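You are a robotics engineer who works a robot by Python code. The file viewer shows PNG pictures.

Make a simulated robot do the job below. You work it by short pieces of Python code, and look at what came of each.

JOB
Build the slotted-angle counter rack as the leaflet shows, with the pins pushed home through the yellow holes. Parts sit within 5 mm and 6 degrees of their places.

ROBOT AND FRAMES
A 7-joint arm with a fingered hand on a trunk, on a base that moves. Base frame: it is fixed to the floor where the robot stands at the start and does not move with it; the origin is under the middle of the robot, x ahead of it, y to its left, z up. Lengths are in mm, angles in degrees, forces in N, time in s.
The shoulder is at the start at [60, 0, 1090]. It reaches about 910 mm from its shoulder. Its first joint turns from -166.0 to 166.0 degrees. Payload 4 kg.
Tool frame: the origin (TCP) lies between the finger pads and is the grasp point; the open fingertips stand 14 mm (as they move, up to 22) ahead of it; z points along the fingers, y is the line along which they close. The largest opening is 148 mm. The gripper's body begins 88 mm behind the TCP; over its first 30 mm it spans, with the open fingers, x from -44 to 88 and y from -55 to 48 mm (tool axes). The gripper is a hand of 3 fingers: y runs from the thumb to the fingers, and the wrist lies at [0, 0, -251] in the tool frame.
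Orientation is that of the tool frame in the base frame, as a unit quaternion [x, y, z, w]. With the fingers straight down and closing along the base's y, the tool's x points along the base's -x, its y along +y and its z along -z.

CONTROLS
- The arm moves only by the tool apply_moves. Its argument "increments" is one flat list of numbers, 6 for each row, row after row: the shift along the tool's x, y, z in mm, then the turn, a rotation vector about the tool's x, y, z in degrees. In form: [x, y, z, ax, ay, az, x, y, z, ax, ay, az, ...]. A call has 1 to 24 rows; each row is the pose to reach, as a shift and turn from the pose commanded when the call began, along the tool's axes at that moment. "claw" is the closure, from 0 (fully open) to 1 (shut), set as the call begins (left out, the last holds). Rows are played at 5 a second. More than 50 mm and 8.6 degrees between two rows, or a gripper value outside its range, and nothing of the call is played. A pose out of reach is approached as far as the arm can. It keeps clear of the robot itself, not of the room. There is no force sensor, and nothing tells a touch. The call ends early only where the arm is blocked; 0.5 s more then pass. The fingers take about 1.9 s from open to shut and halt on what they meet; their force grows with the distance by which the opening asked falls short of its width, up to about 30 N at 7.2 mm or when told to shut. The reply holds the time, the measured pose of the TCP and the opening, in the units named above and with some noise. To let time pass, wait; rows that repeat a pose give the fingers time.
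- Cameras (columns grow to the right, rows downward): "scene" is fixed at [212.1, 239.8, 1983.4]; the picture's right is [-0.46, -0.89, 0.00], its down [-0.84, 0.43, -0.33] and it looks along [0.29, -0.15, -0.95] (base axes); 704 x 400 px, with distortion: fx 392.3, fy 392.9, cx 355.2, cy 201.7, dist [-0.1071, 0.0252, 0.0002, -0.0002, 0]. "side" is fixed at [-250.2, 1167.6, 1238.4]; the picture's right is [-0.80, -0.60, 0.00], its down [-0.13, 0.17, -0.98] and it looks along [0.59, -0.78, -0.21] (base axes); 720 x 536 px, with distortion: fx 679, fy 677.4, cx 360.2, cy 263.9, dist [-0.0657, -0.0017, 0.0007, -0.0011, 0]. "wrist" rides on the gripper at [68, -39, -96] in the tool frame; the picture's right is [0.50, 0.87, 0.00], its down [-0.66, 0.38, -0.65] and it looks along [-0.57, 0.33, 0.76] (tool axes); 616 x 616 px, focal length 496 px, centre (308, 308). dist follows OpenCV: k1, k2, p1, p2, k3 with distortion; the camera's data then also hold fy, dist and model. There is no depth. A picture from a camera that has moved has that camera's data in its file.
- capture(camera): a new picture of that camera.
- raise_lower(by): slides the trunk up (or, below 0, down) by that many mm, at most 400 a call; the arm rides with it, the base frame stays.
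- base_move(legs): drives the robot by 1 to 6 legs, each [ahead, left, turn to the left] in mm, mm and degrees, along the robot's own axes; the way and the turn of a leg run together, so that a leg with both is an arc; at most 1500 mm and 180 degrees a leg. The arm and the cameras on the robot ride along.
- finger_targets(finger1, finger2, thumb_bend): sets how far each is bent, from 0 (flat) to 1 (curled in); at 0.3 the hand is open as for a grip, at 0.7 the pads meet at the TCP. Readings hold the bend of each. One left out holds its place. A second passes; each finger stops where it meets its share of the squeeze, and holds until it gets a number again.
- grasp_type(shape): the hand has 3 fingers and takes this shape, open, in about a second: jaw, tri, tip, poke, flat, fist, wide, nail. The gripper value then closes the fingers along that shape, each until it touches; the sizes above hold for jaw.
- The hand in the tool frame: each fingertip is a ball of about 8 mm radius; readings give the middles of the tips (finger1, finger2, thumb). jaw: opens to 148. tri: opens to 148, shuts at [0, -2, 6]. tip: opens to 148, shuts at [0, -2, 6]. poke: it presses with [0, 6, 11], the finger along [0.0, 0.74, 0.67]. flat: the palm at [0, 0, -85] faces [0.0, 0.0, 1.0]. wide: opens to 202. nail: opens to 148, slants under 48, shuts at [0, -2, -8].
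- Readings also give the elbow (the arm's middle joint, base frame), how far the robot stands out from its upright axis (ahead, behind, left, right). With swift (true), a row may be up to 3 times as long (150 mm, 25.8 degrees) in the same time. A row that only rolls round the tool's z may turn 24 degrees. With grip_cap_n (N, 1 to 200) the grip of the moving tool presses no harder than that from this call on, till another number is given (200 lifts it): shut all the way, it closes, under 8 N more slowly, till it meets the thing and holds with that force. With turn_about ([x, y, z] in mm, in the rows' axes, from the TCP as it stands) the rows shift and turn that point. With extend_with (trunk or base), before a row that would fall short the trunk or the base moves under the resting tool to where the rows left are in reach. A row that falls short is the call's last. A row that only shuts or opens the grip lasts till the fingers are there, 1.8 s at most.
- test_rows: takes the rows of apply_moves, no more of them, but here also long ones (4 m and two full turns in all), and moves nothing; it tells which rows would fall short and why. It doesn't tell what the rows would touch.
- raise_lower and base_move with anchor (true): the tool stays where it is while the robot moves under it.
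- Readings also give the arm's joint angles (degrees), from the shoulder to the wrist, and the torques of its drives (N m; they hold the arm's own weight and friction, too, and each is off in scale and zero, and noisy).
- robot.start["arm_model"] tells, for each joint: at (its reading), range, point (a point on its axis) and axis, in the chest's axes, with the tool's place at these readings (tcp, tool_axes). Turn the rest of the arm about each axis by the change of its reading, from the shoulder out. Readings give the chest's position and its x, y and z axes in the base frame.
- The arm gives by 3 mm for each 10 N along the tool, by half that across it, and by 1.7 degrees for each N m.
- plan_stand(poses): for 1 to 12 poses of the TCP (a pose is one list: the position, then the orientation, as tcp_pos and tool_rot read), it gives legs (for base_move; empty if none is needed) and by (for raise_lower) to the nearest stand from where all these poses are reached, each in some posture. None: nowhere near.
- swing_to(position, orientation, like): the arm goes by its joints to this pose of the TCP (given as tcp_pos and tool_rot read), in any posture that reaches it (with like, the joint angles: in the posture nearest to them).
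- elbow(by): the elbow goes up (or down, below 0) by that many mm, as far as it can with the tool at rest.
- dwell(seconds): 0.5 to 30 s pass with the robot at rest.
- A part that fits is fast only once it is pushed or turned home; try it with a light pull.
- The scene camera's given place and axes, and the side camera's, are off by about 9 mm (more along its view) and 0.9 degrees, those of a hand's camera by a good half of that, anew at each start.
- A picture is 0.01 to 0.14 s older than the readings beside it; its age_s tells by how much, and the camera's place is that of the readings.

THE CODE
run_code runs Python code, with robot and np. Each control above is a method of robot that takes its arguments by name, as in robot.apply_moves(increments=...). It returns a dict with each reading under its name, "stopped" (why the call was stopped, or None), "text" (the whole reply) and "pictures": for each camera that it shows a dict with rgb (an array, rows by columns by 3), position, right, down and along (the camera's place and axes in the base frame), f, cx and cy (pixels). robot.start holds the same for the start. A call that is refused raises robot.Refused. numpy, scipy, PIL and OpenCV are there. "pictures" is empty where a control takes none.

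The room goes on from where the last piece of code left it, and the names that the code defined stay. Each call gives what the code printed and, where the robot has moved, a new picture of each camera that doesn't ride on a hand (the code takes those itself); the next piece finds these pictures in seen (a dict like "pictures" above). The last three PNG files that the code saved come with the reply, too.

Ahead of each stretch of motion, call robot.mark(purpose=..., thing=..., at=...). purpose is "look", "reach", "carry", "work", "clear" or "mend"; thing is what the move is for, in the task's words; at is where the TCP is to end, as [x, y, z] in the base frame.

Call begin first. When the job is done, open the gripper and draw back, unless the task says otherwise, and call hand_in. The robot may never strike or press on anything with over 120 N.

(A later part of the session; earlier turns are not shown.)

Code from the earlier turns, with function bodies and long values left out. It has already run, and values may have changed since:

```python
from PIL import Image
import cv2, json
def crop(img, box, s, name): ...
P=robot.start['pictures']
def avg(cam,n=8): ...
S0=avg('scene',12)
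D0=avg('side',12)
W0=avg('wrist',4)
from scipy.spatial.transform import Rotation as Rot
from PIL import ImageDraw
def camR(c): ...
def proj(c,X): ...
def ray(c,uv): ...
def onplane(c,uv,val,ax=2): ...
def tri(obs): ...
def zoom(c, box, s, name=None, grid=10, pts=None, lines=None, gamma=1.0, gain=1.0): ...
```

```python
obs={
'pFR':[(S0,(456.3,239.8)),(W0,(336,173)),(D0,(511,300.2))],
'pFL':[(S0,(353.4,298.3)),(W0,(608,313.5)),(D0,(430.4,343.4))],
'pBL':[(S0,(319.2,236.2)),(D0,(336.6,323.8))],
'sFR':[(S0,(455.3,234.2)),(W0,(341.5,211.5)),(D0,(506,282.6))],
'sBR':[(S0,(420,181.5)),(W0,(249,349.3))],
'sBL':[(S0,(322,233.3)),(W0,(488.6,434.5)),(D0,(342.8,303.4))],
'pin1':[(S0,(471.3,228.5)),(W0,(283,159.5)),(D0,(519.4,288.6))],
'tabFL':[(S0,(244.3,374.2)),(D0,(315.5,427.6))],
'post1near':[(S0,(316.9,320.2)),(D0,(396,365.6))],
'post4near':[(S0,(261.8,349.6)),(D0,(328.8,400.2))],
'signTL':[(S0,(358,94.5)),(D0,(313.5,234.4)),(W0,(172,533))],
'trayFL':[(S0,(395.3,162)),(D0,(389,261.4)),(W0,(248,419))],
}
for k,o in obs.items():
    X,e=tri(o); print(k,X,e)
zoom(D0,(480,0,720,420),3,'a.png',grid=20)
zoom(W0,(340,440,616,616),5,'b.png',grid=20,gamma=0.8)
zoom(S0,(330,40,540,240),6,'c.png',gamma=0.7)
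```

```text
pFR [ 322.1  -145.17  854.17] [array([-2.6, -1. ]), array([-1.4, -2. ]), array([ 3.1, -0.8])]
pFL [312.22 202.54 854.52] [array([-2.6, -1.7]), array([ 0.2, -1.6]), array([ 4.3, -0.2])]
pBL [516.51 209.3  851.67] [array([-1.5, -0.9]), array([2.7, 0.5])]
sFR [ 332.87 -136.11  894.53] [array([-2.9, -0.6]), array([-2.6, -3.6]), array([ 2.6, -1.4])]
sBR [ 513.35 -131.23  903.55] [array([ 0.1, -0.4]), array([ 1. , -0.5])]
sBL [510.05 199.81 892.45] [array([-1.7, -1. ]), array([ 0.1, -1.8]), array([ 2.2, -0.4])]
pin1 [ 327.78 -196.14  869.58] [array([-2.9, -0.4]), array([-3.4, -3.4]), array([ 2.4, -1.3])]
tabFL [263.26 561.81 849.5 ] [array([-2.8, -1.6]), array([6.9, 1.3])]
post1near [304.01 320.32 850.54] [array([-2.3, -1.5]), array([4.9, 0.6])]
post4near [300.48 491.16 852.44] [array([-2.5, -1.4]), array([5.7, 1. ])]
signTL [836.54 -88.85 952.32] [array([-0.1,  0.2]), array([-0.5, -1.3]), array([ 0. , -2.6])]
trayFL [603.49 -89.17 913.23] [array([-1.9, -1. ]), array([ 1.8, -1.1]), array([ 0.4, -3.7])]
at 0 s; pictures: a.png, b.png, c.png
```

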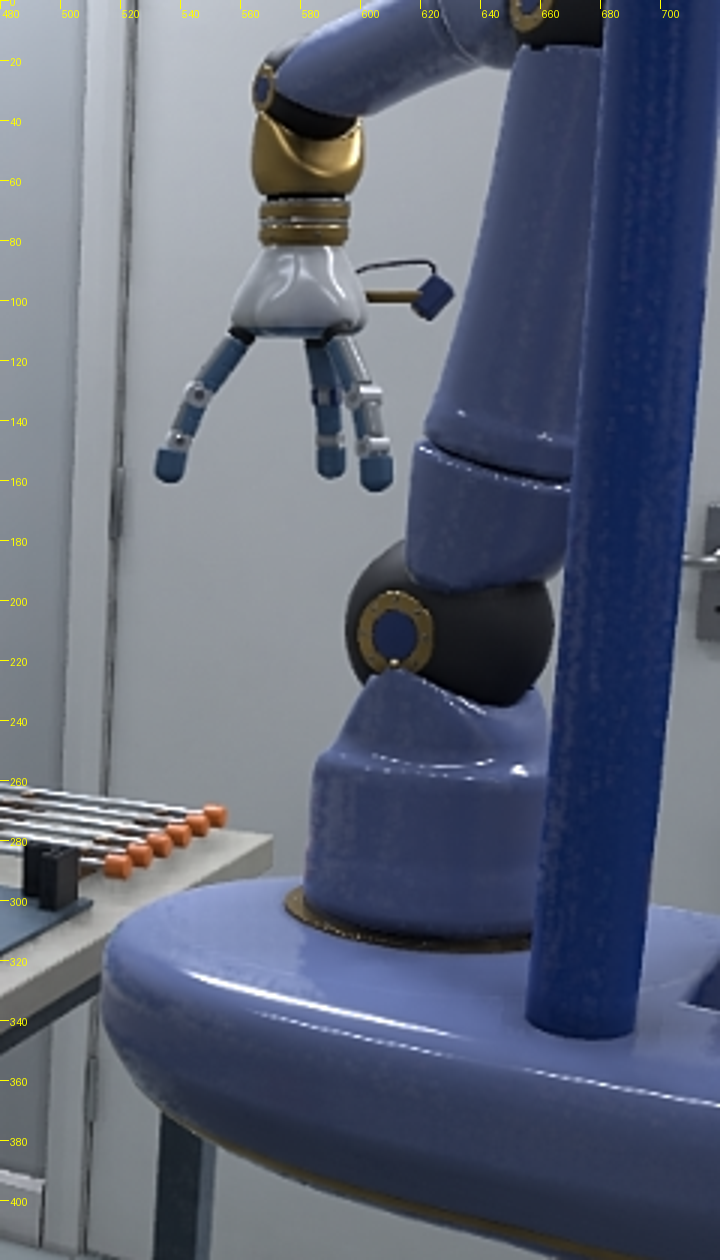

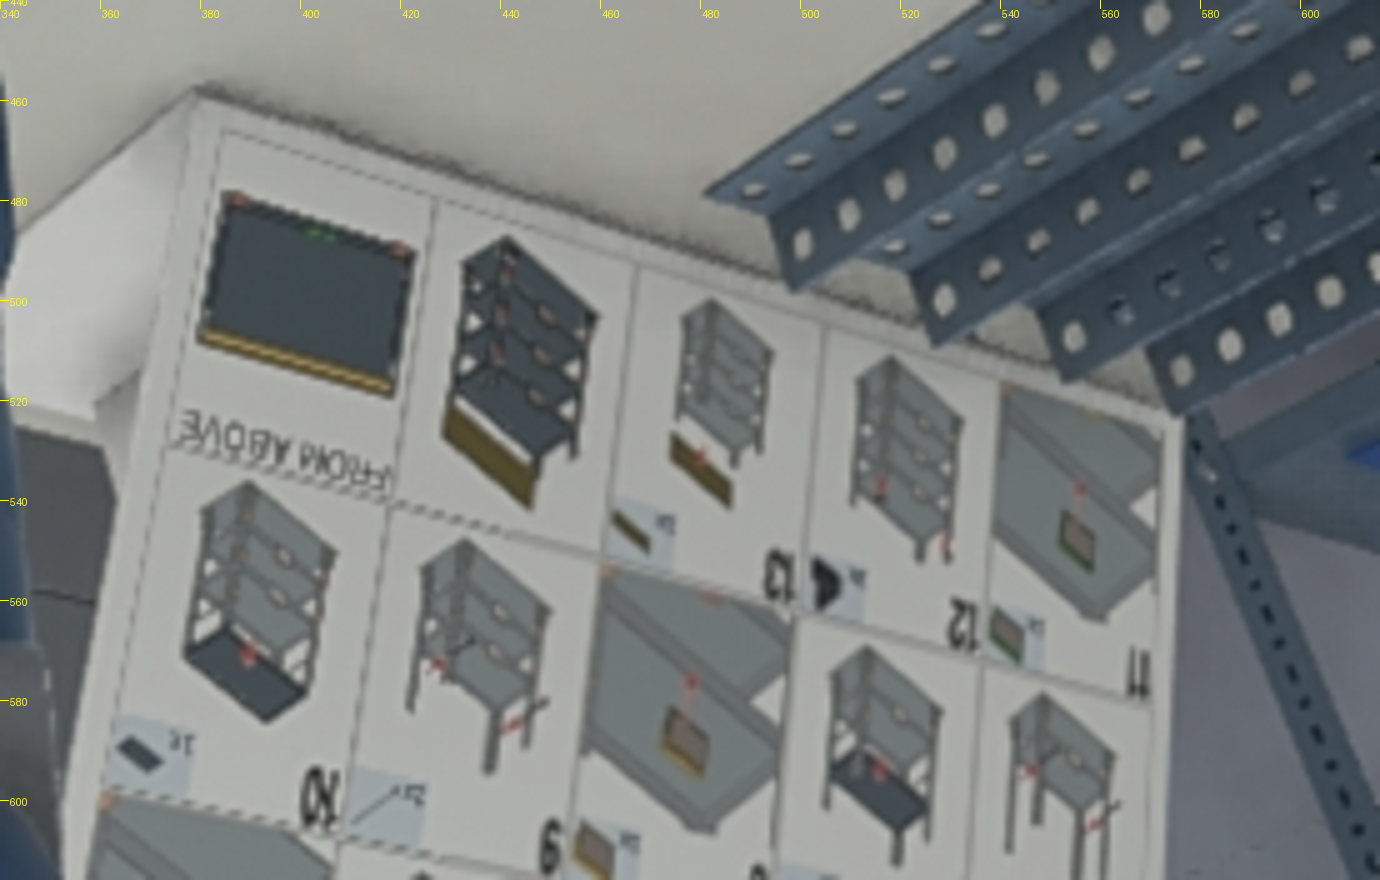

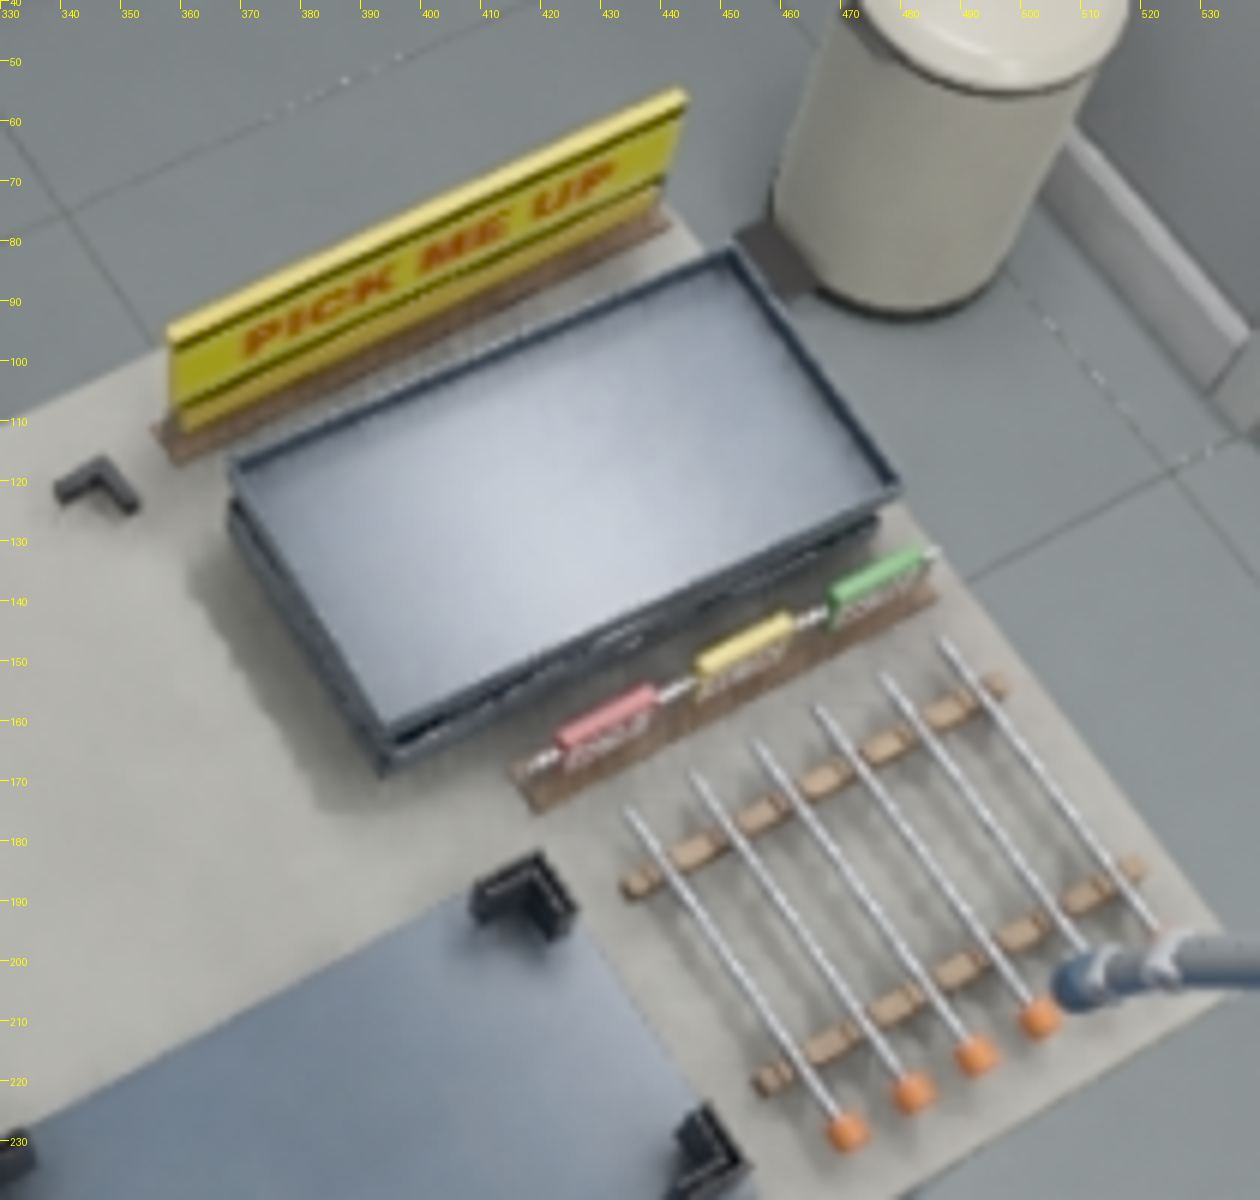

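```python
AM=robot.start['arm_model']
q_at=np.array(AM['at']); AX=np.array(AM['axis']); AX/=np.linalg.norm(AX,axis=1)[:,None]; PT=np.array(AM['point']); QR=np.array(AM['range'])
T0p=np.array(AM['tcp']); T0R=np.array(AM['tool_axes']).T
def rod(a,t):
    K=np.array([[0,-a[2],a[1]],[a[2],0,-a[0]],[-a[1],a[0],0]]); return np.eye(3)+np.sin(t)*K+(1-np.cos(t))*K@K
def fk(q,full=False):
    R=np.eye(3);t=np.zeros(3);P=[];A=[]
    for i in range(7):
        P.append(R@PT[i]+t);A.append(R@AX[i])
        Ri=rod(AX[i],np.radians(q[i]-q_at[i])); t=t+R@(PT[i]-Ri@PT[i]); R=R@Ri
    p=R@T0p+t; Rt=R@T0R
    return (p,Rt,np.array(P),np.array(A)) if full else (p,Rt)
def ik(p,R,q0,chest,iters=60,center=0.02):
    q=np.array(q0,float); pc=np.array(p)-chest
    for it in range(iters):
        pp,RR,P,A=fk(q,True)
        e=np.r_[(pc-pp)/200.,Rot.from_matrix(R@RR.T).as_rotvec()]
        J=np.r_[np.cross(A,pp-P).T/200.,A.T]
        Ji=J.T@np.linalg.inv(J@J.T+1e-4*np.eye(6))
        u=(q-QR.mean(1))/((QR[:,1]-QR[:,0])/2)
        dq=Ji@e+(np.eye(7)-Ji@J)@(-center*5*u**5)*(it<iters-8)
        m=np.abs(dq).max()
        if m>0.3:dq*=0.3/m
        q=np.clip(q+np.degrees(dq),QR[:,0],QR[:,1])
    pp,RR,P,A=fk(q,True)
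    return q,np.linalg.norm(pc-pp),np.degrees(Rot.from_matrix(R@RR.T).magnitude()),P+chest
def frame(z,x=None,y=None):
    z=np.array(z,float);z/=np.linalg.norm(z)
    if x is not None:
        x=np.array(x,float);x=x-z*(x@z);x/=np.linalg.norm(x);y=np.cross(z,x)
    else:
        y=np.array(y,float);y=y-z*(y@z);y/=np.linalg.norm(y);x=np.cross(y,z)
    return np.c_[x,y,z]
def Rz(a): return Rot.from_euler('z',a,degrees=True).as_matrix()
def Ry(a): return Rot.from_euler('y',a,degrees=True).as_matrix()
def Rx(a): return Rot.from_euler('x',a,degrees=True).as_matrix()
def interp(p0,R0,p1,R1,n):
    rv=Rot.from_matrix(R1@R0.T).as_rotvec()
    return [(np.array(p0)+(np.array(p1)-p0)*s,Rot.from_rotvec(rv*s).as_matrix()@R0) for s in np.arange(1,n+1)/n]
def simpath(ways,q,chest,n=8,verbose=True):
    p,R=fk(q);p=p+chest
    for (p1,R1) in ways:
        worst=0
        for pp,RR in interp(p,R,p1,R1,n):
            q,e,er,P=ik(pp,RR,q,chest,iters=16); worst=max(worst,e,er)
        p,R=np.array(p1,float),R1
        if verbose: print(np.round(p),'q',np.round(q),'worst',round(worst,1),'elbow',np.round(P[3]),'wrist',np.round(P[5]))
    return q
chest=np.array([0,0,1090.])
t=np.radians(28);s,c=np.sin(t),np.cos(t)
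Rn=frame([s,0,-c],x=[-1,0,0])   # top end = near end
Rf=frame([-s,0,-c],x=[1,0,0])   # top end = far end
RL=frame([0,c,-s],x=[0,0,1]); RR_=frame([0,-c,-s],x=[0,0,1])
print('BL'); q=simpath([([400,250,1100],Rn),([420,350,868],Rn),([420,350,1050],Rn),([510,180,1150],RL),([510,180,1090],RL)],q_at,chest)
print('BR'); q=simpath([([500,150,1300],RL),([540,405,1000],Rf),([540,405,868],Rf),([500,380,1100],Rf),([510,-120,1150],RR_),([510,-120,1090],RR_)],q,chest)
print('FL'); q2=simpath([([500,-50,1300],RR_),([540,460,1000],Rf),([540,460,868],Rf),([500,400,1100],Rf),([333,180,1150],RL),([333,180,1090],RL)],q,chest)
print('FR'); q2=simpath([([333,150,1300],RL),([420,520,1000],Rn),([420,520,868],Rn),([400,400,1100],Rn),([333,-120,1150],RR_),([333,-120,1090],RR_)],q2,chest)
```

```text
BL
[ 400.  250. 1100.] q [ 10.  -3.  57. 117. -24.  47. -29.] worst 0.0 elbow [  68.   30. 1427.] wrist [ 282.  250. 1321.]
[420. 350. 868.] q [-24.  42.  39. 113. -81.  47.  29.] worst 0.0 elbow [ 276.  122. 1320.] wrist [ 302.  350. 1089.]
[ 420.  350. 1050.] q [-14.  23.  51. 104. -52.  58.  -1.] worst 0.0 elbow [ 200.   65. 1391.] wrist [ 302.  350. 1271.]
[ 510.  180. 1150.] q [ 51.  35.  64.  99.  36.  61. -11.] worst 0.0 elbow [ 213. -139. 1358.] wrist [ 510.  -41. 1268.]
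[ 510.  180. 1090.] q [ 50.  40.  61. 103.  34.  55. -17.] worst 0.0 elbow [ 233. -154. 1337.] wrist [ 510.  -41. 1208.]
BR
[ 500.  150. 1300.] q [56. 27. 69. 80. 37. 80.  5.] worst 0.0 elbow [ 180. -117. 1385.] wrist [ 500.  -71. 1418.]
[ 540.  405. 1000.] q [-33.  76.  27.   8.  -9. 115. 131.] worst 53.9 elbow [ 332.  195. 1143.] wrist [ 596.  369. 1217.]
[540. 405. 868.] q [-33.  87.  27.   8. -11. 109. 129.] worst 62.5 elbow [ 336.  196. 1078.] wrist [ 608.  374. 1091.]
[ 500.  380. 1100.] q [-33.  68.  32.   8. -11. 115. 137.] worst 53.3 elbow [ 322.  191. 1188.] wrist [ 575.  358. 1305.]
[ 510. -120. 1150.] q [ 164.  116.  -95.    2. -129.   59. -172.] worst 1217.8 elbow [-241.  -48.  944.] wrist [-513. -152.  797.]
[ 510. -120. 1090.] q [ 131.  118.   15.    2.  -23.  115. -172.] worst 1306.5 elbow [-117. -218.  901.] wrist [-317. -438.  770.]
FL
[ 500.  -50. 1300.] q [ 164.  118.  -48.    2.  -89.  115. -172.] worst 1080.1 elbow [-222.  -52.  911.] wrist [-500. -152.  773.]
[ 540.  460. 1000.] q [-164.   11.  108.    2.   66.  115.  172.] worst 1356.1 elbow [  -2.  -18. 1422.] wrist [ -64.   24. 1739.]
[540. 460. 868.] q [ 164.  118.  -20.    2.  -66.   43. -172.] worst 1413.5 elbow [-213.  -66.  902.] wrist [-497. -156.  770.]
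[ 500.  400. 1100.] q [ -26.   66.   54.   22.  -22.  108. -172.] worst 1411.2 elbow [ 332.  163. 1207.] wrist [ 578.  362. 1286.]
[ 333.  180. 1150.] q [-164.  118.   20.    2.  -92.  114. -172.] worst 909.3 elbow [-214.   65.  902.] wrist [-497.  156.  770.]
[ 333.  180. 1090.] q [-164.  118.   36.    2.  -80.  115. -172.] worst 901.4 elbow [-218.   57.  906.] wrist [-499.  153.  772.]
FR
[ 333.  150. 1300.] q [-164.  118.   37.    2.  -81.  115. -172.] worst 886.6 elbow [-219.   57.  906.] wrist [-499.  153.  772.]
[ 420.  520. 1000.] q [-164.  118.   44.    2.  -78.  115. -172.] worst 938.6 elbow [-221.   54.  909.] wrist [-499.  152.  773.]
[420. 520. 868.] q [-164.  118.   41.    2.  -85.  115. -172.] worst 866.2 elbow [-220.   55.  908.] wrist [-499.  153.  772.]
[ 400.  400. 1100.] q [-164.  118.   37.    2.  -92.  107. -172.] worst 850.9 elbow [-219.   57.  907.] wrist [-499.  153.  772.]
[ 333. -120. 1150.] q [-164.  118.   74.    2.  -58.  115. -172.] worst 880.8 elbow [-231.   47.  923.] wrist [-503.  150.  777.]
[ 333. -120. 1090.] q [-164.   85.   85.    2.  -46.  115. -172.] worst 876.0 elbow [-273.   57. 1114.] wrist [-576.  171. 1143.]
at 0 s; pictures: none, as the robot has not moved
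```

```python
from scipy import ndimage as ndi
def gray(c):
    return (c['f32'] if 'f32' in c else c['rgb'].astype(np.float32)).mean(2)
def blob(c,uv,r=2.5,sign=1,it=4):
    g=gray(c)*sign; u,v=uv
    for i in range(it):
        ys,xs=np.mgrid[-r-1:r+1.01:0.25,-r-1:r+1.01:0.25]
        val=ndi.map_coordinates(g,[v-0.5+ys,u-0.5+xs],order=1); m=(xs**2+ys**2)<=r*r
        lo=np.percentile(val[m],30); w=np.clip(val-lo,0,None)*m
        u+= (w*xs).sum()/w.sum(); v+=(w*ys).sum()/w.sum()
    return np.array([u,v])
# hole centres on the lying flanges in the scene picture
ends=[((263.7,223.0),(311.9,319.1)),((243.9,231.4),(290.1,329.3)),((227.1,240.9),(272.9,339.4)),((212.0,248.9),(256.6,348.7))]
holesS=[]
for a,b in ends:
    A=onplane(S0,a,853);B=onplane(S0,b,853)
    uv=proj(S0,[B+(A-B)*i/16 for i in range(17)])
    h=np.array([blob(S0,p,2.6) for p in uv]); holesS.append(h)
    X=np.array([onplane(S0,p,853) for p in h]); print(X[0],X[-1],np.linalg.norm(X[0]-X[-1]), np.abs(h-uv).max())
zoom(W0,(470,360,616,530),7,'a.png',gamma=0.8)
zoom(W0,(0,0,310,380),3.6,'b.png',grid=20)
zoom(D0,(150,310,400,415),6,'c.png',gamma=0.7)
```

```text
[305.67 326.69 853.  ] [623.79 336.76 853.  ] 318.282080188395 0.48188246679745816
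[308.38 392.7  853.  ] [625.17 400.37 853.  ] 316.88134081333027 0.7311954893132224
[304.66 447.39 853.  ] [622.46 457.45 853.  ] 317.96423396188186 0.5349454915720457
[302.4  497.63 853.  ] [621.19 508.   853.  ] 318.95923640872866 0.4824506669999664
at 0 s; pictures: a.png, b.png, c.png
```

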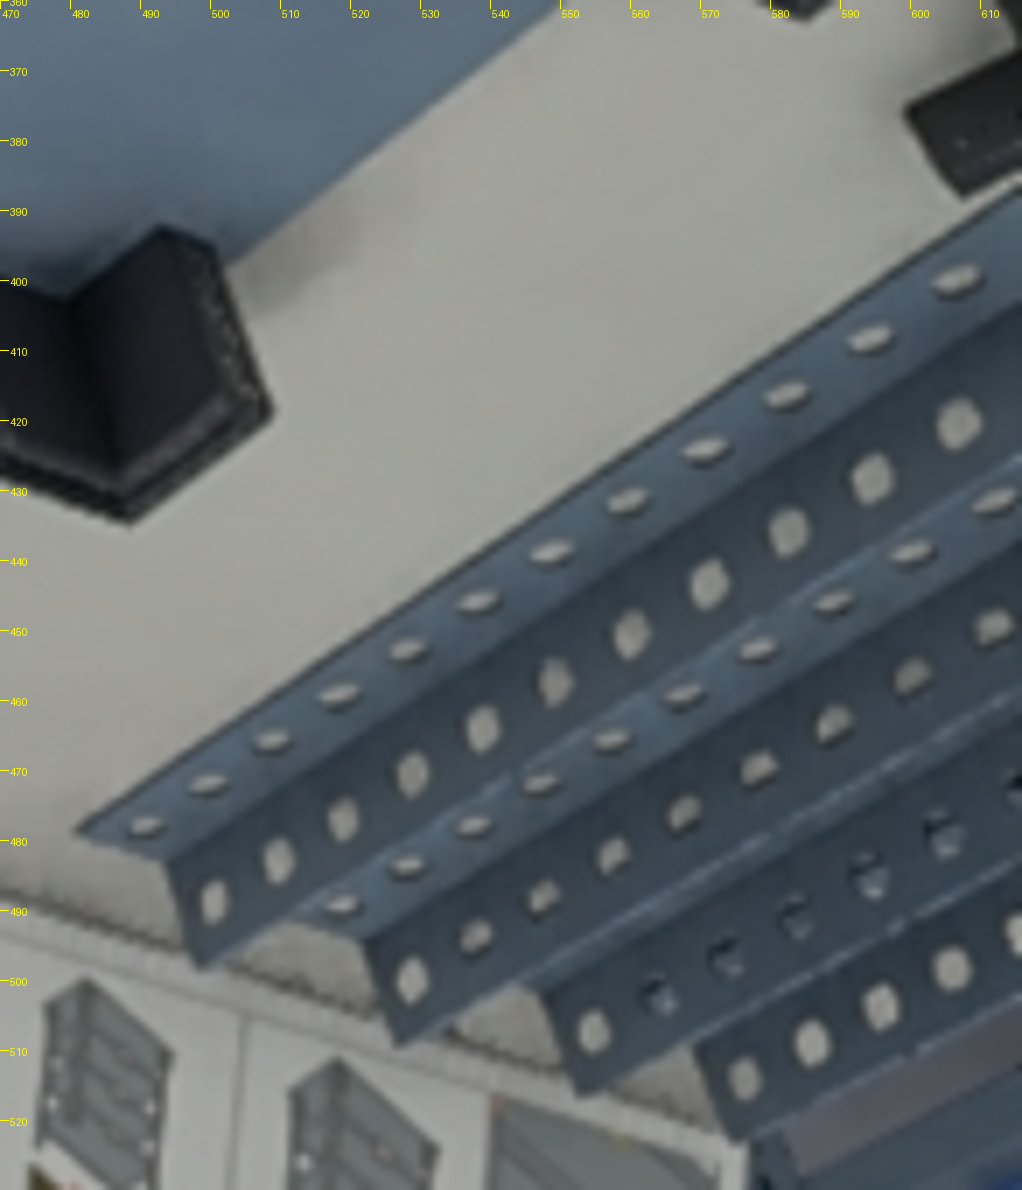

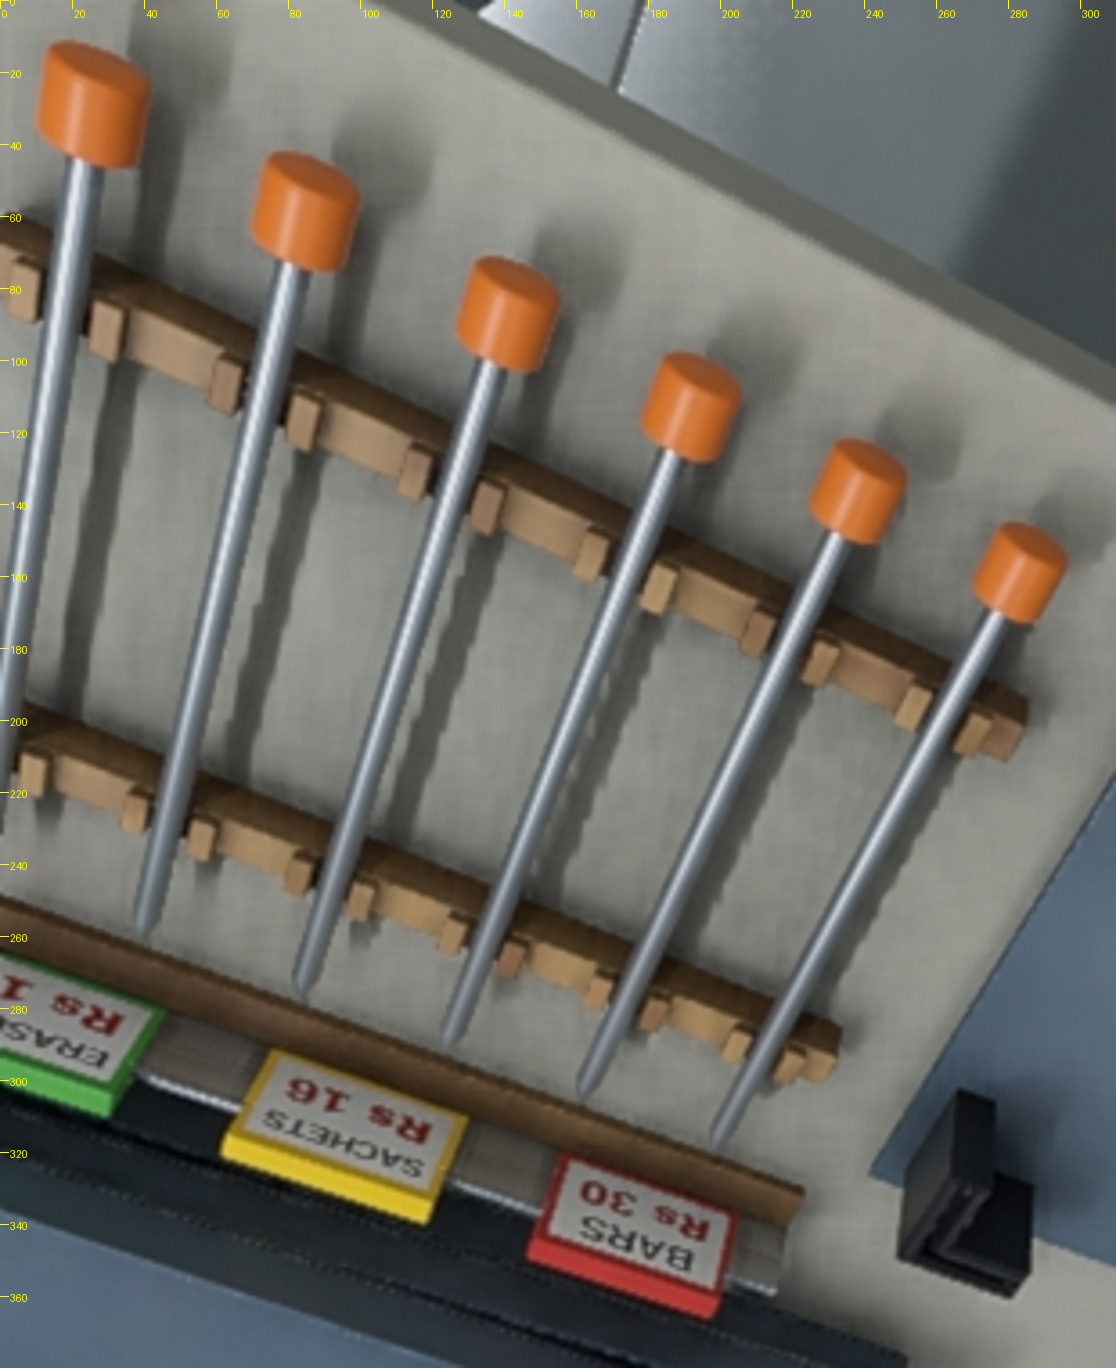

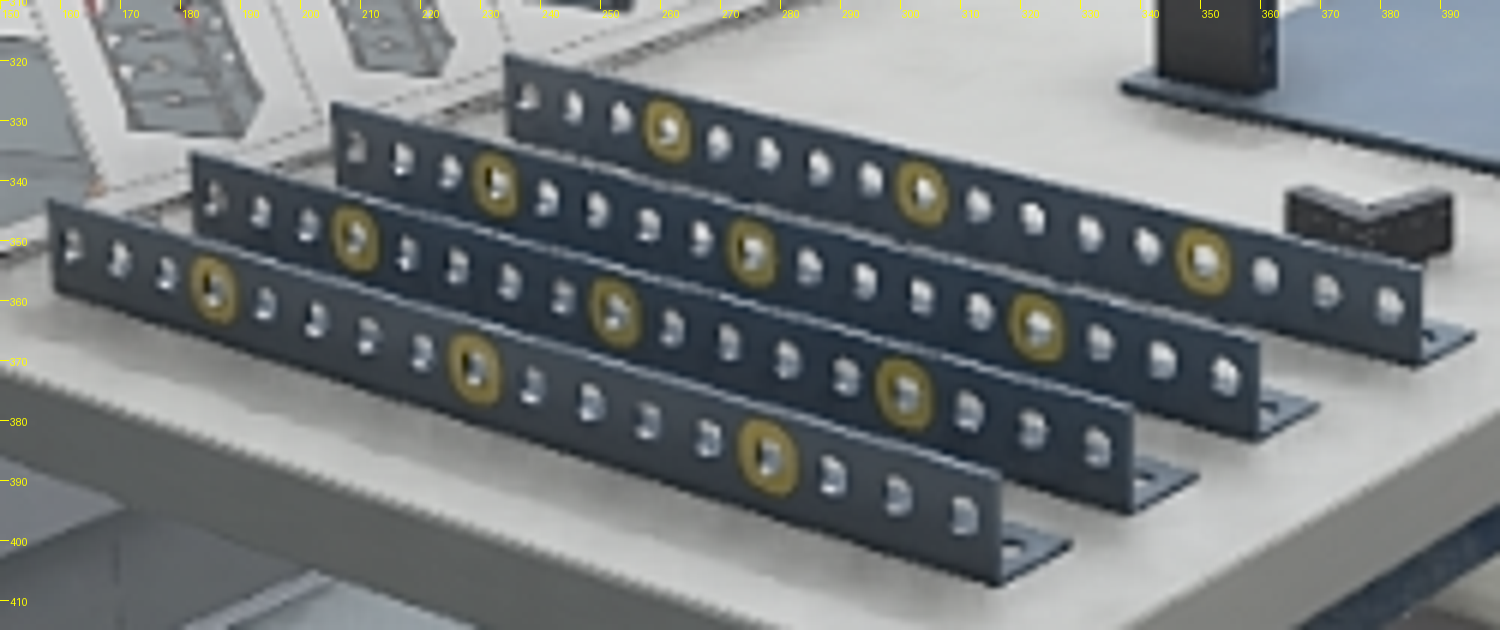

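```python
class St: pass
ST=St(); ST.p=np.array([234.8,-223.0,1166.4]); ST.R=np.diag([-1.,1,-1]); ST.last=robot.start
VIEWS={}
def meas(r): return np.array(r['tcp_pos']),Rot.from_quat(r['tool_rot']).as_matrix()
def show(r):
    p,R=meas(r); dv=np.degrees(Rot.from_matrix(R@ST.R.T).as_rotvec())
    print(f"t={r['clock']} stop={r['stopped']} tcp={p} err={p-ST.p} rot_err={dv} w={r['gripper_width']} q={np.round(r['joint angles'])}")
def rows_of(poses):
    out=[]
    for p,R in poses:
        out+=list(ST.R.T@(np.array(p,float)-ST.p))+list(np.degrees(Rot.from_matrix(ST.R.T@R).as_rotvec()))
    return [round(float(x),3) for x in out]
def play(poses,quiet=False,**kw):
    r=None
    for i in range(0,len(poses),24):
        ch=poses[i:i+24]
        r=robot.apply_moves(increments=rows_of(ch),**kw)
        ST.p,ST.R=np.array(ch[-1][0],float),ch[-1][1]; ST.last=r
        kw.pop('claw',None)
        if not quiet or r['stopped']: show(r)
        if r['stopped']:
            print(r['text']); raise RuntimeError('stopped')
    return r
def plan(ways,v=45,w=8.0,blend=0.5,ease=True,start=None):
    # ways: list of (p,R); corner-rounded path, sampled so that rows stay within v mm and w degrees
    W=[start or (ST.p,ST.R)]+[(np.array(p,float),R) for p,R in ways]
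    P=[W[0][0]];Q=[Rot.from_matrix(W[0][1]).as_quat()]
    for (p0,R0),(p1,R1) in zip(W[:-1],W[1:]):
        L=max(np.linalg.norm(p1-p0)/v,np.degrees(Rot.from_matrix(R1@R0.T).magnitude())/w)
        for p,R in interp(p0,R0,p1,R1,max(1,int(np.ceil(L*20)))):
            q=Rot.from_matrix(R).as_quat()
            if q@Q[-1]<0:q=-q
            P.append(p);Q.append(q)
    A=np.c_[np.array(P),np.array(Q)]
    if len(ways)>1 and blend>0:
        k=int(blend*20*3)+1; k=min(k,len(A)-1)
        ext=np.r_[2*A[0]-A[k:0:-1],A,2*A[-1]-A[-2:-k-2:-1]]
        A2=ndi.gaussian_filter1d(ext,blend*20,axis=0,truncate=3.0,mode='nearest')[k:-k]; A2[0]=A[0];A2[-1]=A[-1];A=A2
    RR=Rot.from_quat(A[:,3:])
    ds=np.maximum(np.linalg.norm(np.diff(A[:,:3],axis=0),axis=1)/v,np.degrees((RR[1:]*RR[:-1].inv()).magnitude())/w)+1e-9
    S=np.r_[0,np.cumsum(ds)];L=S[-1]
    n=max(1,int(np.ceil(L+(1 if ease and L>1.5 else 0))))
    wts=np.ones(n)
    if ease and n>2: wts[0]=wts[-1]=0.5
    ss=np.cumsum(wts)/wts.sum()*L
    out=[]
    for s_ in ss:
        a=np.array([np.interp(s_,S,A[:,j]) for j in range(7)]); out.append((a[:3],Rot.from_quat(a[3:]).as_matrix()))
    out[-1]=W[-1]
    return out
def go(ways,v=45,w=8.0,blend=0.5,hold=0,**kw):
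    ps=plan(ways,v,w,blend); ps+=[ps[-1]]*hold
    return play(ps,**kw)
def test(ways,**kw):
    r=robot.test_rows(increments=rows_of(ways),**kw); print(r['text']); return r
def wview(name,n=6):
    ims=[];ps=[];Rs=[]
    for i in range(n):
        p=robot.capture(camera='wrist')['pictures']['wrist']; ims.append(p['rgb'].astype(np.float32)); ps.append(p['position']); Rs.append(camR(p))
    c=dict(p); c['f32']=np.mean(ims,0); c['rgb']=c['f32'].astype(np.uint8); c['position']=np.mean(ps,0)
    U,_,Vt=np.linalg.svd(np.mean(Rs,0)); M=U@Vt; c['right'],c['down'],c['along']=M
    c['ps']=np.array(ps); c['tcp']=meas(ST.last); c['cmd']=(ST.p.copy(),ST.R.copy()); c['tips']=np.array(ST.last['fingertips'])
    VIEWS[name]=c; return c
W0=wview('W0',8); print(W0['ps'])
robot.mark(purpose='reach',thing='first post',at=[420,345,868])
Rn=frame([np.sin(np.radians(28)),0,-np.cos(np.radians(28))],x=[-1,0,0]); Rn=Rz(1.8)@Rn
r=go([([360,20,1160],interp(ST.p,ST.R,ST.p,Rn,2)[0][1]),([450,300,1080],Rn)],blend=1.2)
print(r['text'])
W1=wview('W1'); print(W1['ps'])
Image.fromarray(W1['rgb']).resize((1232,1232),Image.LANCZOS).rotate(180).save('a.png')
```

```text
[[ 165.4 -262.3 1263.4]
 [ 165.4 -262.3 1263.4]
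 [ 165.4 -262.3 1263.4]
 [ 165.4 -262.3 1263.4]
 [ 165.4 -262.3 1263.4]
 [ 165.4 -262.3 1263.4]
 [ 165.4 -262.3 1263.4]
 [ 165.4 -262.3 1263.4]]
t=3.4 stop=None tcp=[ 449.5  299.8 1080.5] err=[-0.5 -0.2  0.5] rot_err=[-0.28  0.23 -0.22] w=148.0 q=[-10.  14.  43. 106. -40.  52. -18.]
clock: 3.4
tcp_pos: [449.5, 299.8, 1080.5]
tool_rot: [-0.014, 0.971, 0.001, 0.24]
gripper_width: 148.0
shape: jaw
bend: [0.3, 0.3, 0.3]
fingertips: [[70.9, 41.3, 6.2], [-70.5, 41.3, 5.7], [-0.3, -81.6, 5.5]]
joint angles: [-10.4, 13.8, 42.9, 106.1, -39.9, 51.6, -18.5]
joint torques: [0.24, -15.12, 1.48, -7.8, -0.41, -0.21, -0.14]
elbow: [160.1, 45.0, 1412.2]
joints allow a turn about the tool's z of: [200.0, -170.0]
trunk travel left (down, up): [-525.0, 65.0]
robot x, y, heading: [-2.0, 2.1, -0.0]
stands out: [527.0, 285.0, 354.0, 261.0]
chest position: [-0.3, -1.2, 1089.0]
chest axes: [[1.0, 0.0, 0.0001], [0.0, 1.0, 0.0], [-0.0001, 0.0, 1.0]]
[[ 343.2  257.4 1135.1]
 [ 343.2  257.4 1135.1]
 [ 343.2  257.4 1135.1]
 [ 343.2  257.4 1135.1]
 [ 343.2  257.4 1135.1]
 [ 343.2  257.4 1135.1]]
at 3 s; pictures: scene, side, a.png
```

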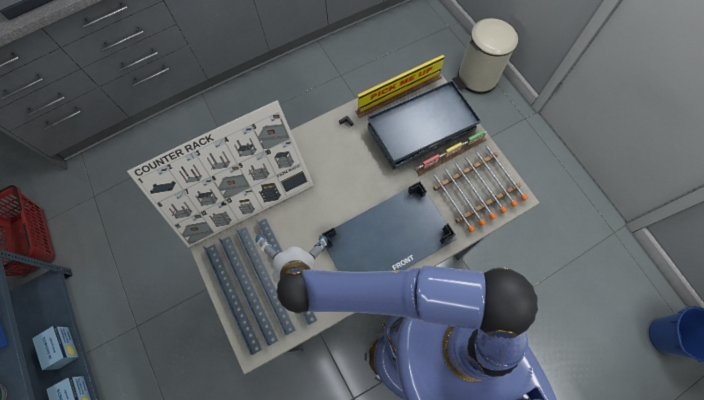

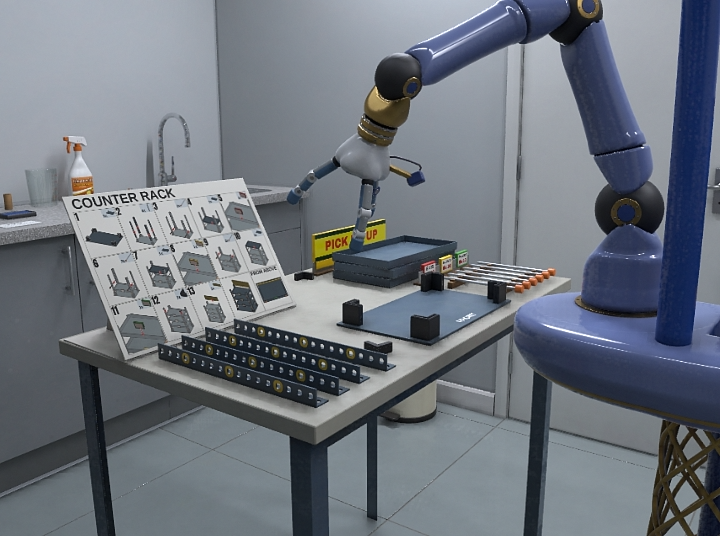

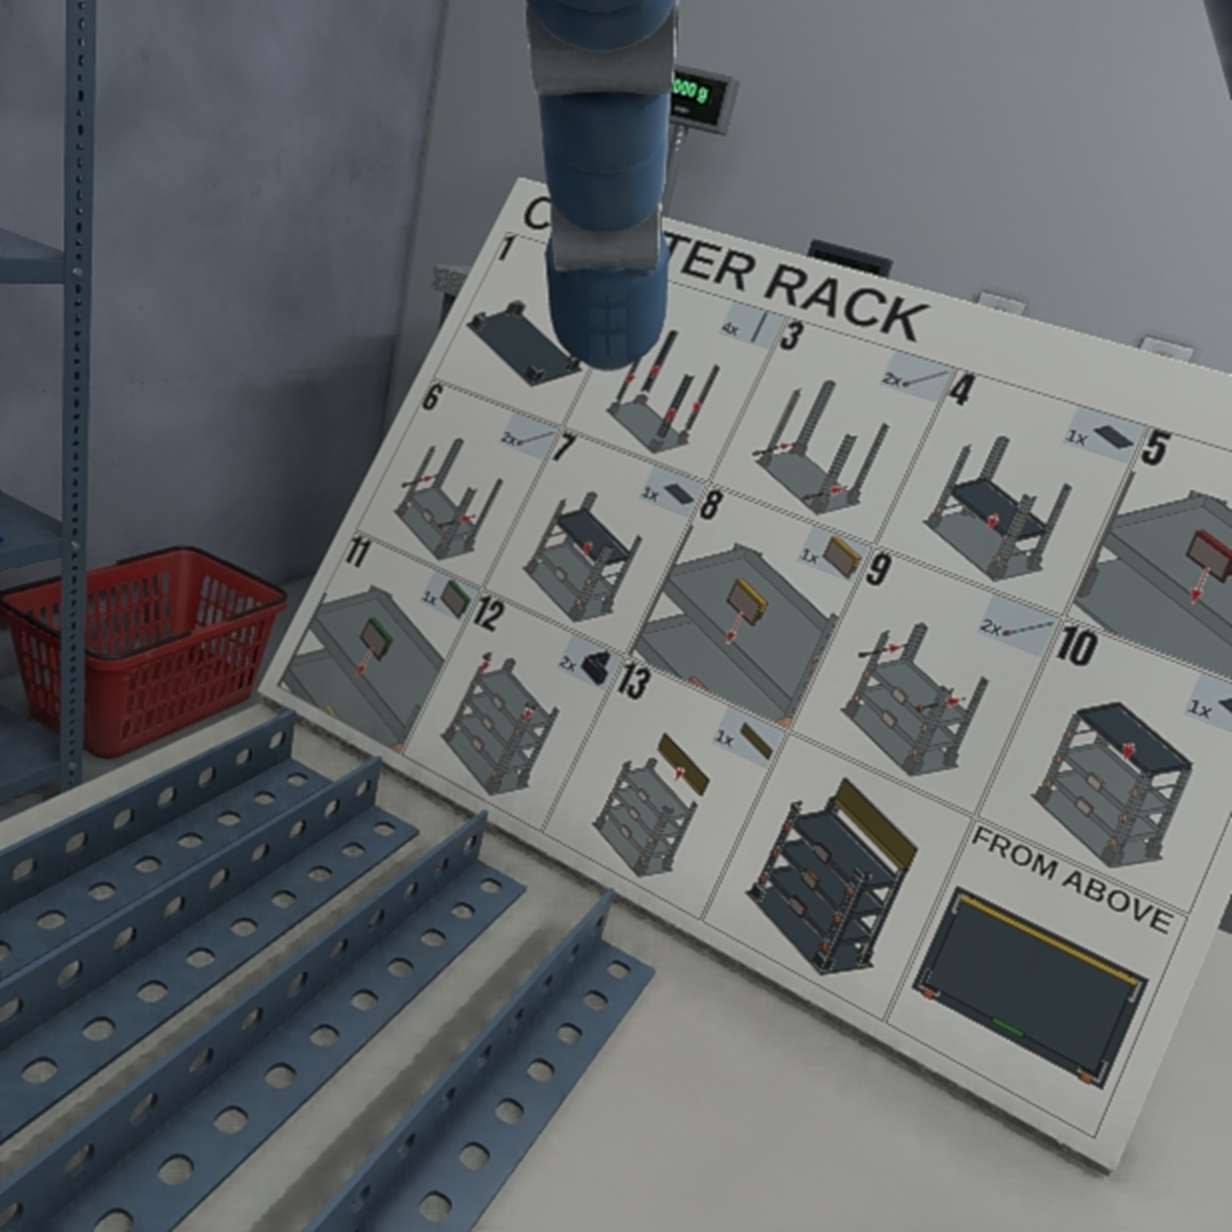

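```python
src=np.float32([(1232-519,1232-177),(1232-258,1232-690),(1232-1112,1232-1172),(1232-1145,1232-425)])/2-0.5
# rectify using the grid corners
src=np.float32([(1232-507,1232-232),(1232-281,1232-683),(1232-1096,1232-1137),(1232-1145,1232-425)])/2-0.5
dst=np.float32([(0,0),(0,1500),(2500,1500),(2000,0)])
H=cv2.getPerspectiveTransform(src,dst)
im=cv2.warpPerspective(np.clip(255*(W1['f32']/255)**0.7*1.15,0,255).astype(np.uint8),H,(2560,1540),flags=cv2.INTER_CUBIC)
Image.fromarray(im).crop((1450,980,2530,1530)).resize((1512,770)).save('a.png')
Image.fromarray(im).crop((450,0,2100,1520)).resize((1400,1290)).save('b.png')
zoom(W1,(270,0,616,280),4,'c.png',grid=20)
print([x for x in dir(robot) if not x.startswith('_')])
print(seen.keys())
```

```text
['Refused', 'start']
dict_keys(['scene', 'side'])
at 3 s; pictures: a.png, b.png, c.png
```

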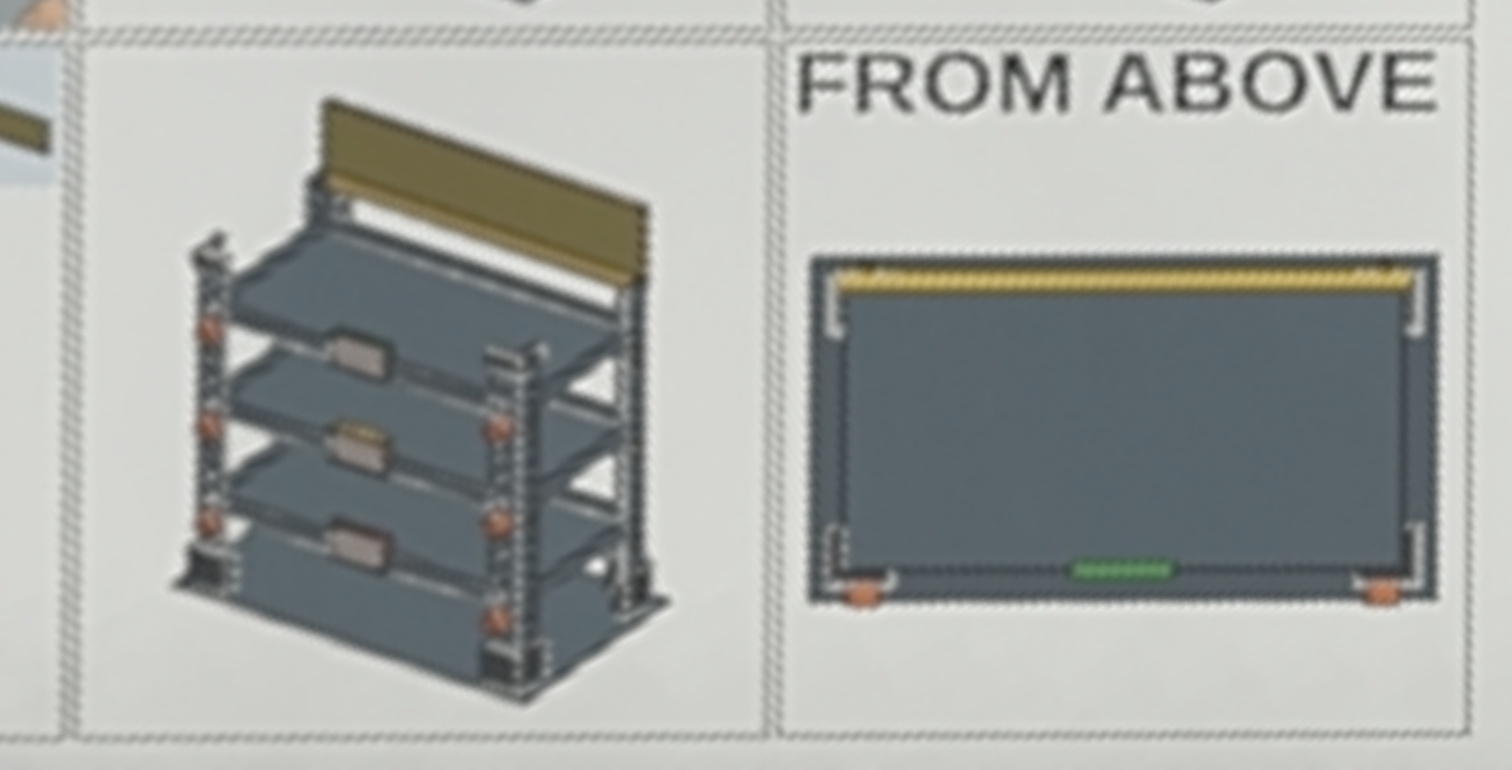

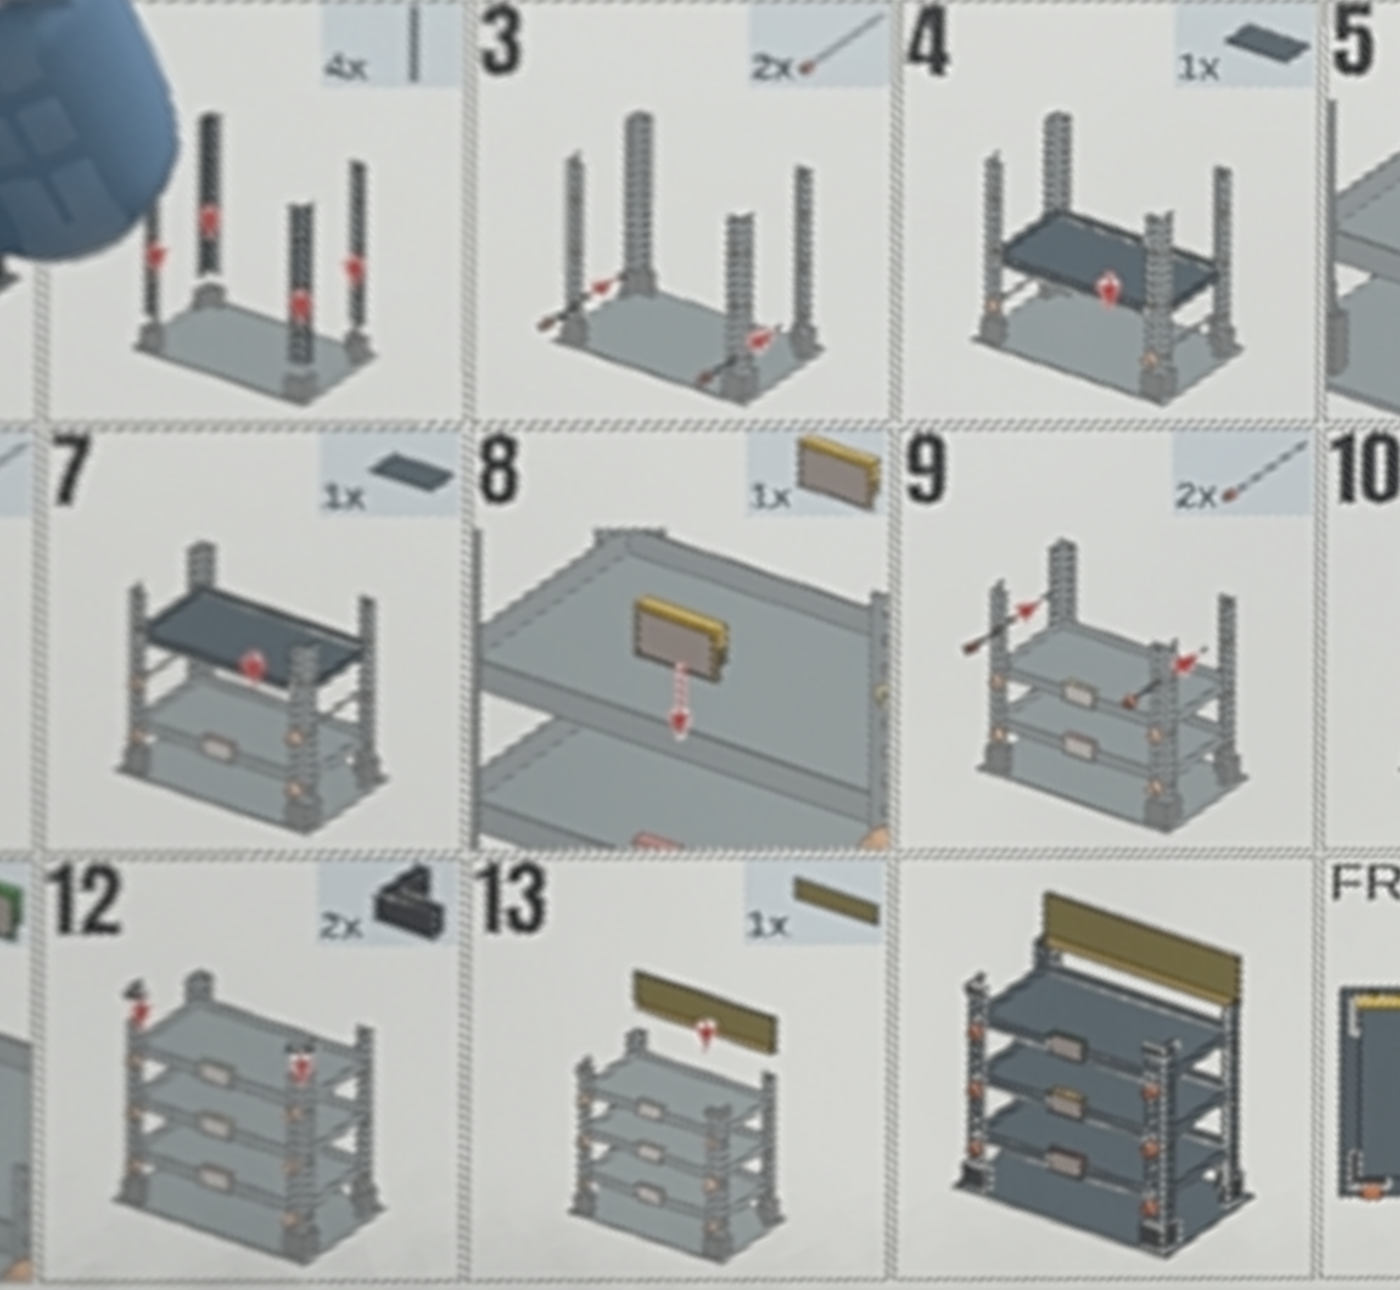

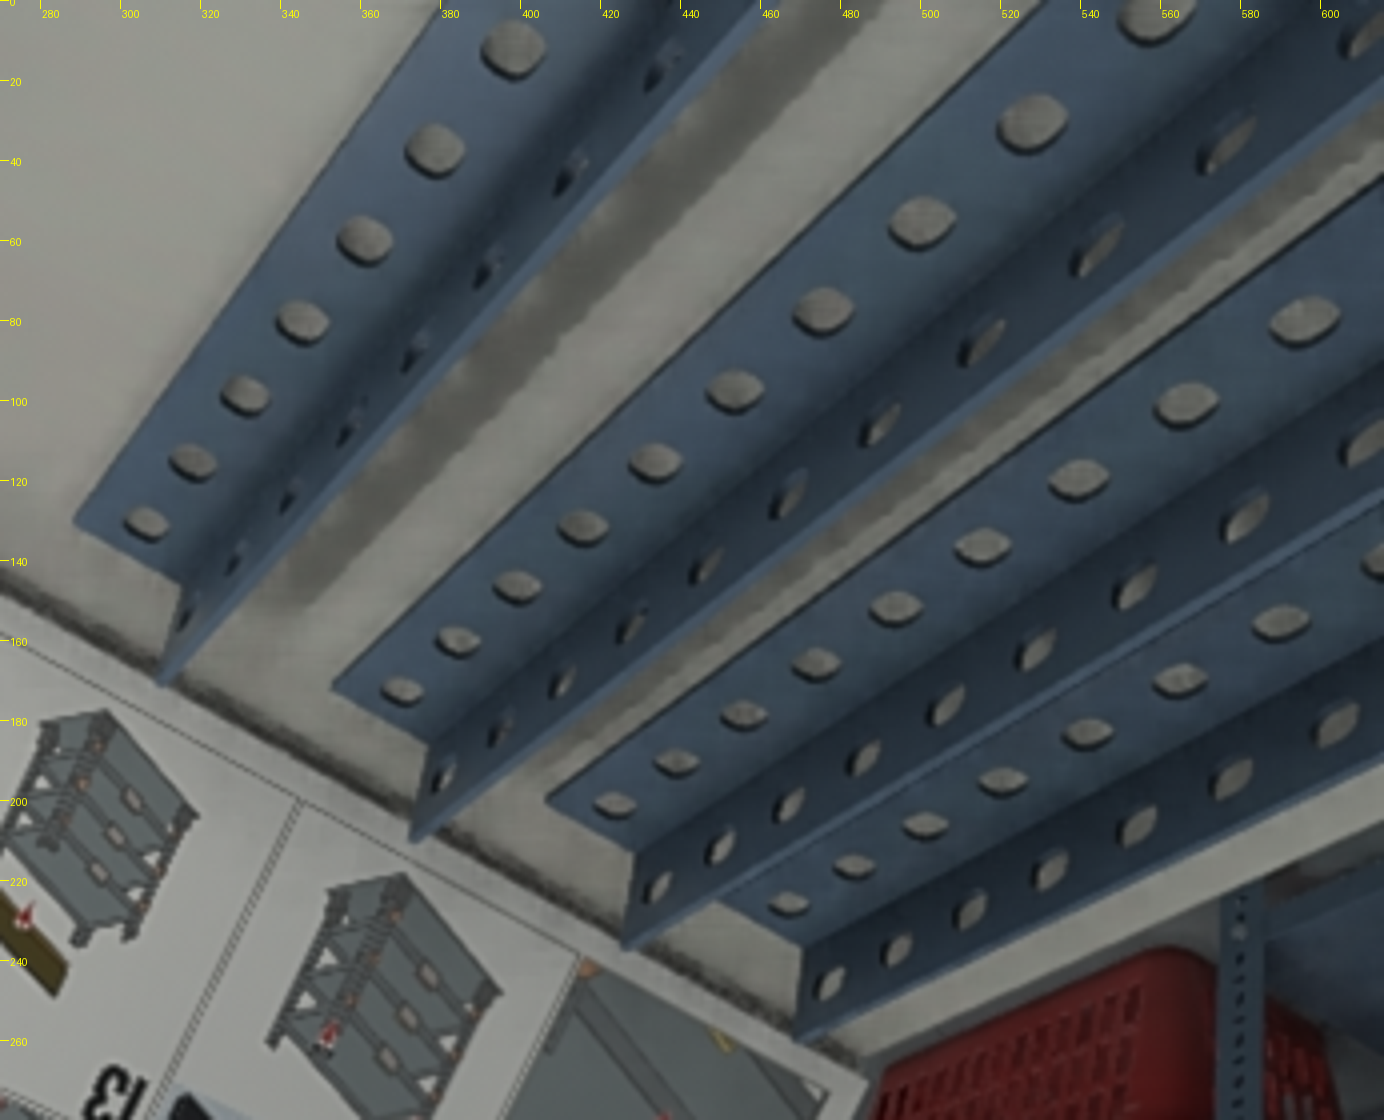

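```python
for c in (W0,W1):
    p,R=c['tcp']; print(R.T@(c['position']-p)); print(np.round(camR(c)@R,4))
    p,R=c['cmd']; print('cmd',R.T@(c['position']-p)); print(np.round(camR(c)@R,4))
for r in (robot.start,ST.last):
    p,R=fk(r['joint angles']); print(p+np.array(r['chest position']), r['tcp_pos'], np.degrees(Rot.from_matrix(R@meas(r)[1].T).as_rotvec()))
print(np.round(R,4))
```

```text
[ 69.12 -39.64 -96.8 ]
[[ 0.5   0.87  0.  ]
 [-0.65  0.38 -0.65]
 [-0.57  0.33  0.76]]
cmd [ 69.4 -39.3 -97. ]
[[ 0.5   0.87  0.  ]
 [-0.66  0.38 -0.65]
 [-0.57  0.33  0.76]]
[ 69.72 -39.7  -98.19]
[[ 0.5   0.87 -0.  ]
 [-0.65  0.38 -0.66]
 [-0.57  0.33  0.76]]
cmd [ 69.57 -39.22 -99.39]
[[ 0.5   0.87  0.  ]
 [-0.66  0.38 -0.65]
 [-0.56  0.32  0.76]]
[ 234.59 -223.76 1164.85] [234.6, -222.8, 1166.6] [0.11 0.05 0.16]
[ 448.66  298.22 1078.73] [449.5, 299.8, 1080.5] [ 0.02  0.02 -0.05]
[[-0.88 -0.03  0.47]
 [-0.03  1.    0.01]
 [-0.47 -0.   -0.89]]
at 3 s; pictures: none, as the robot has not moved
```

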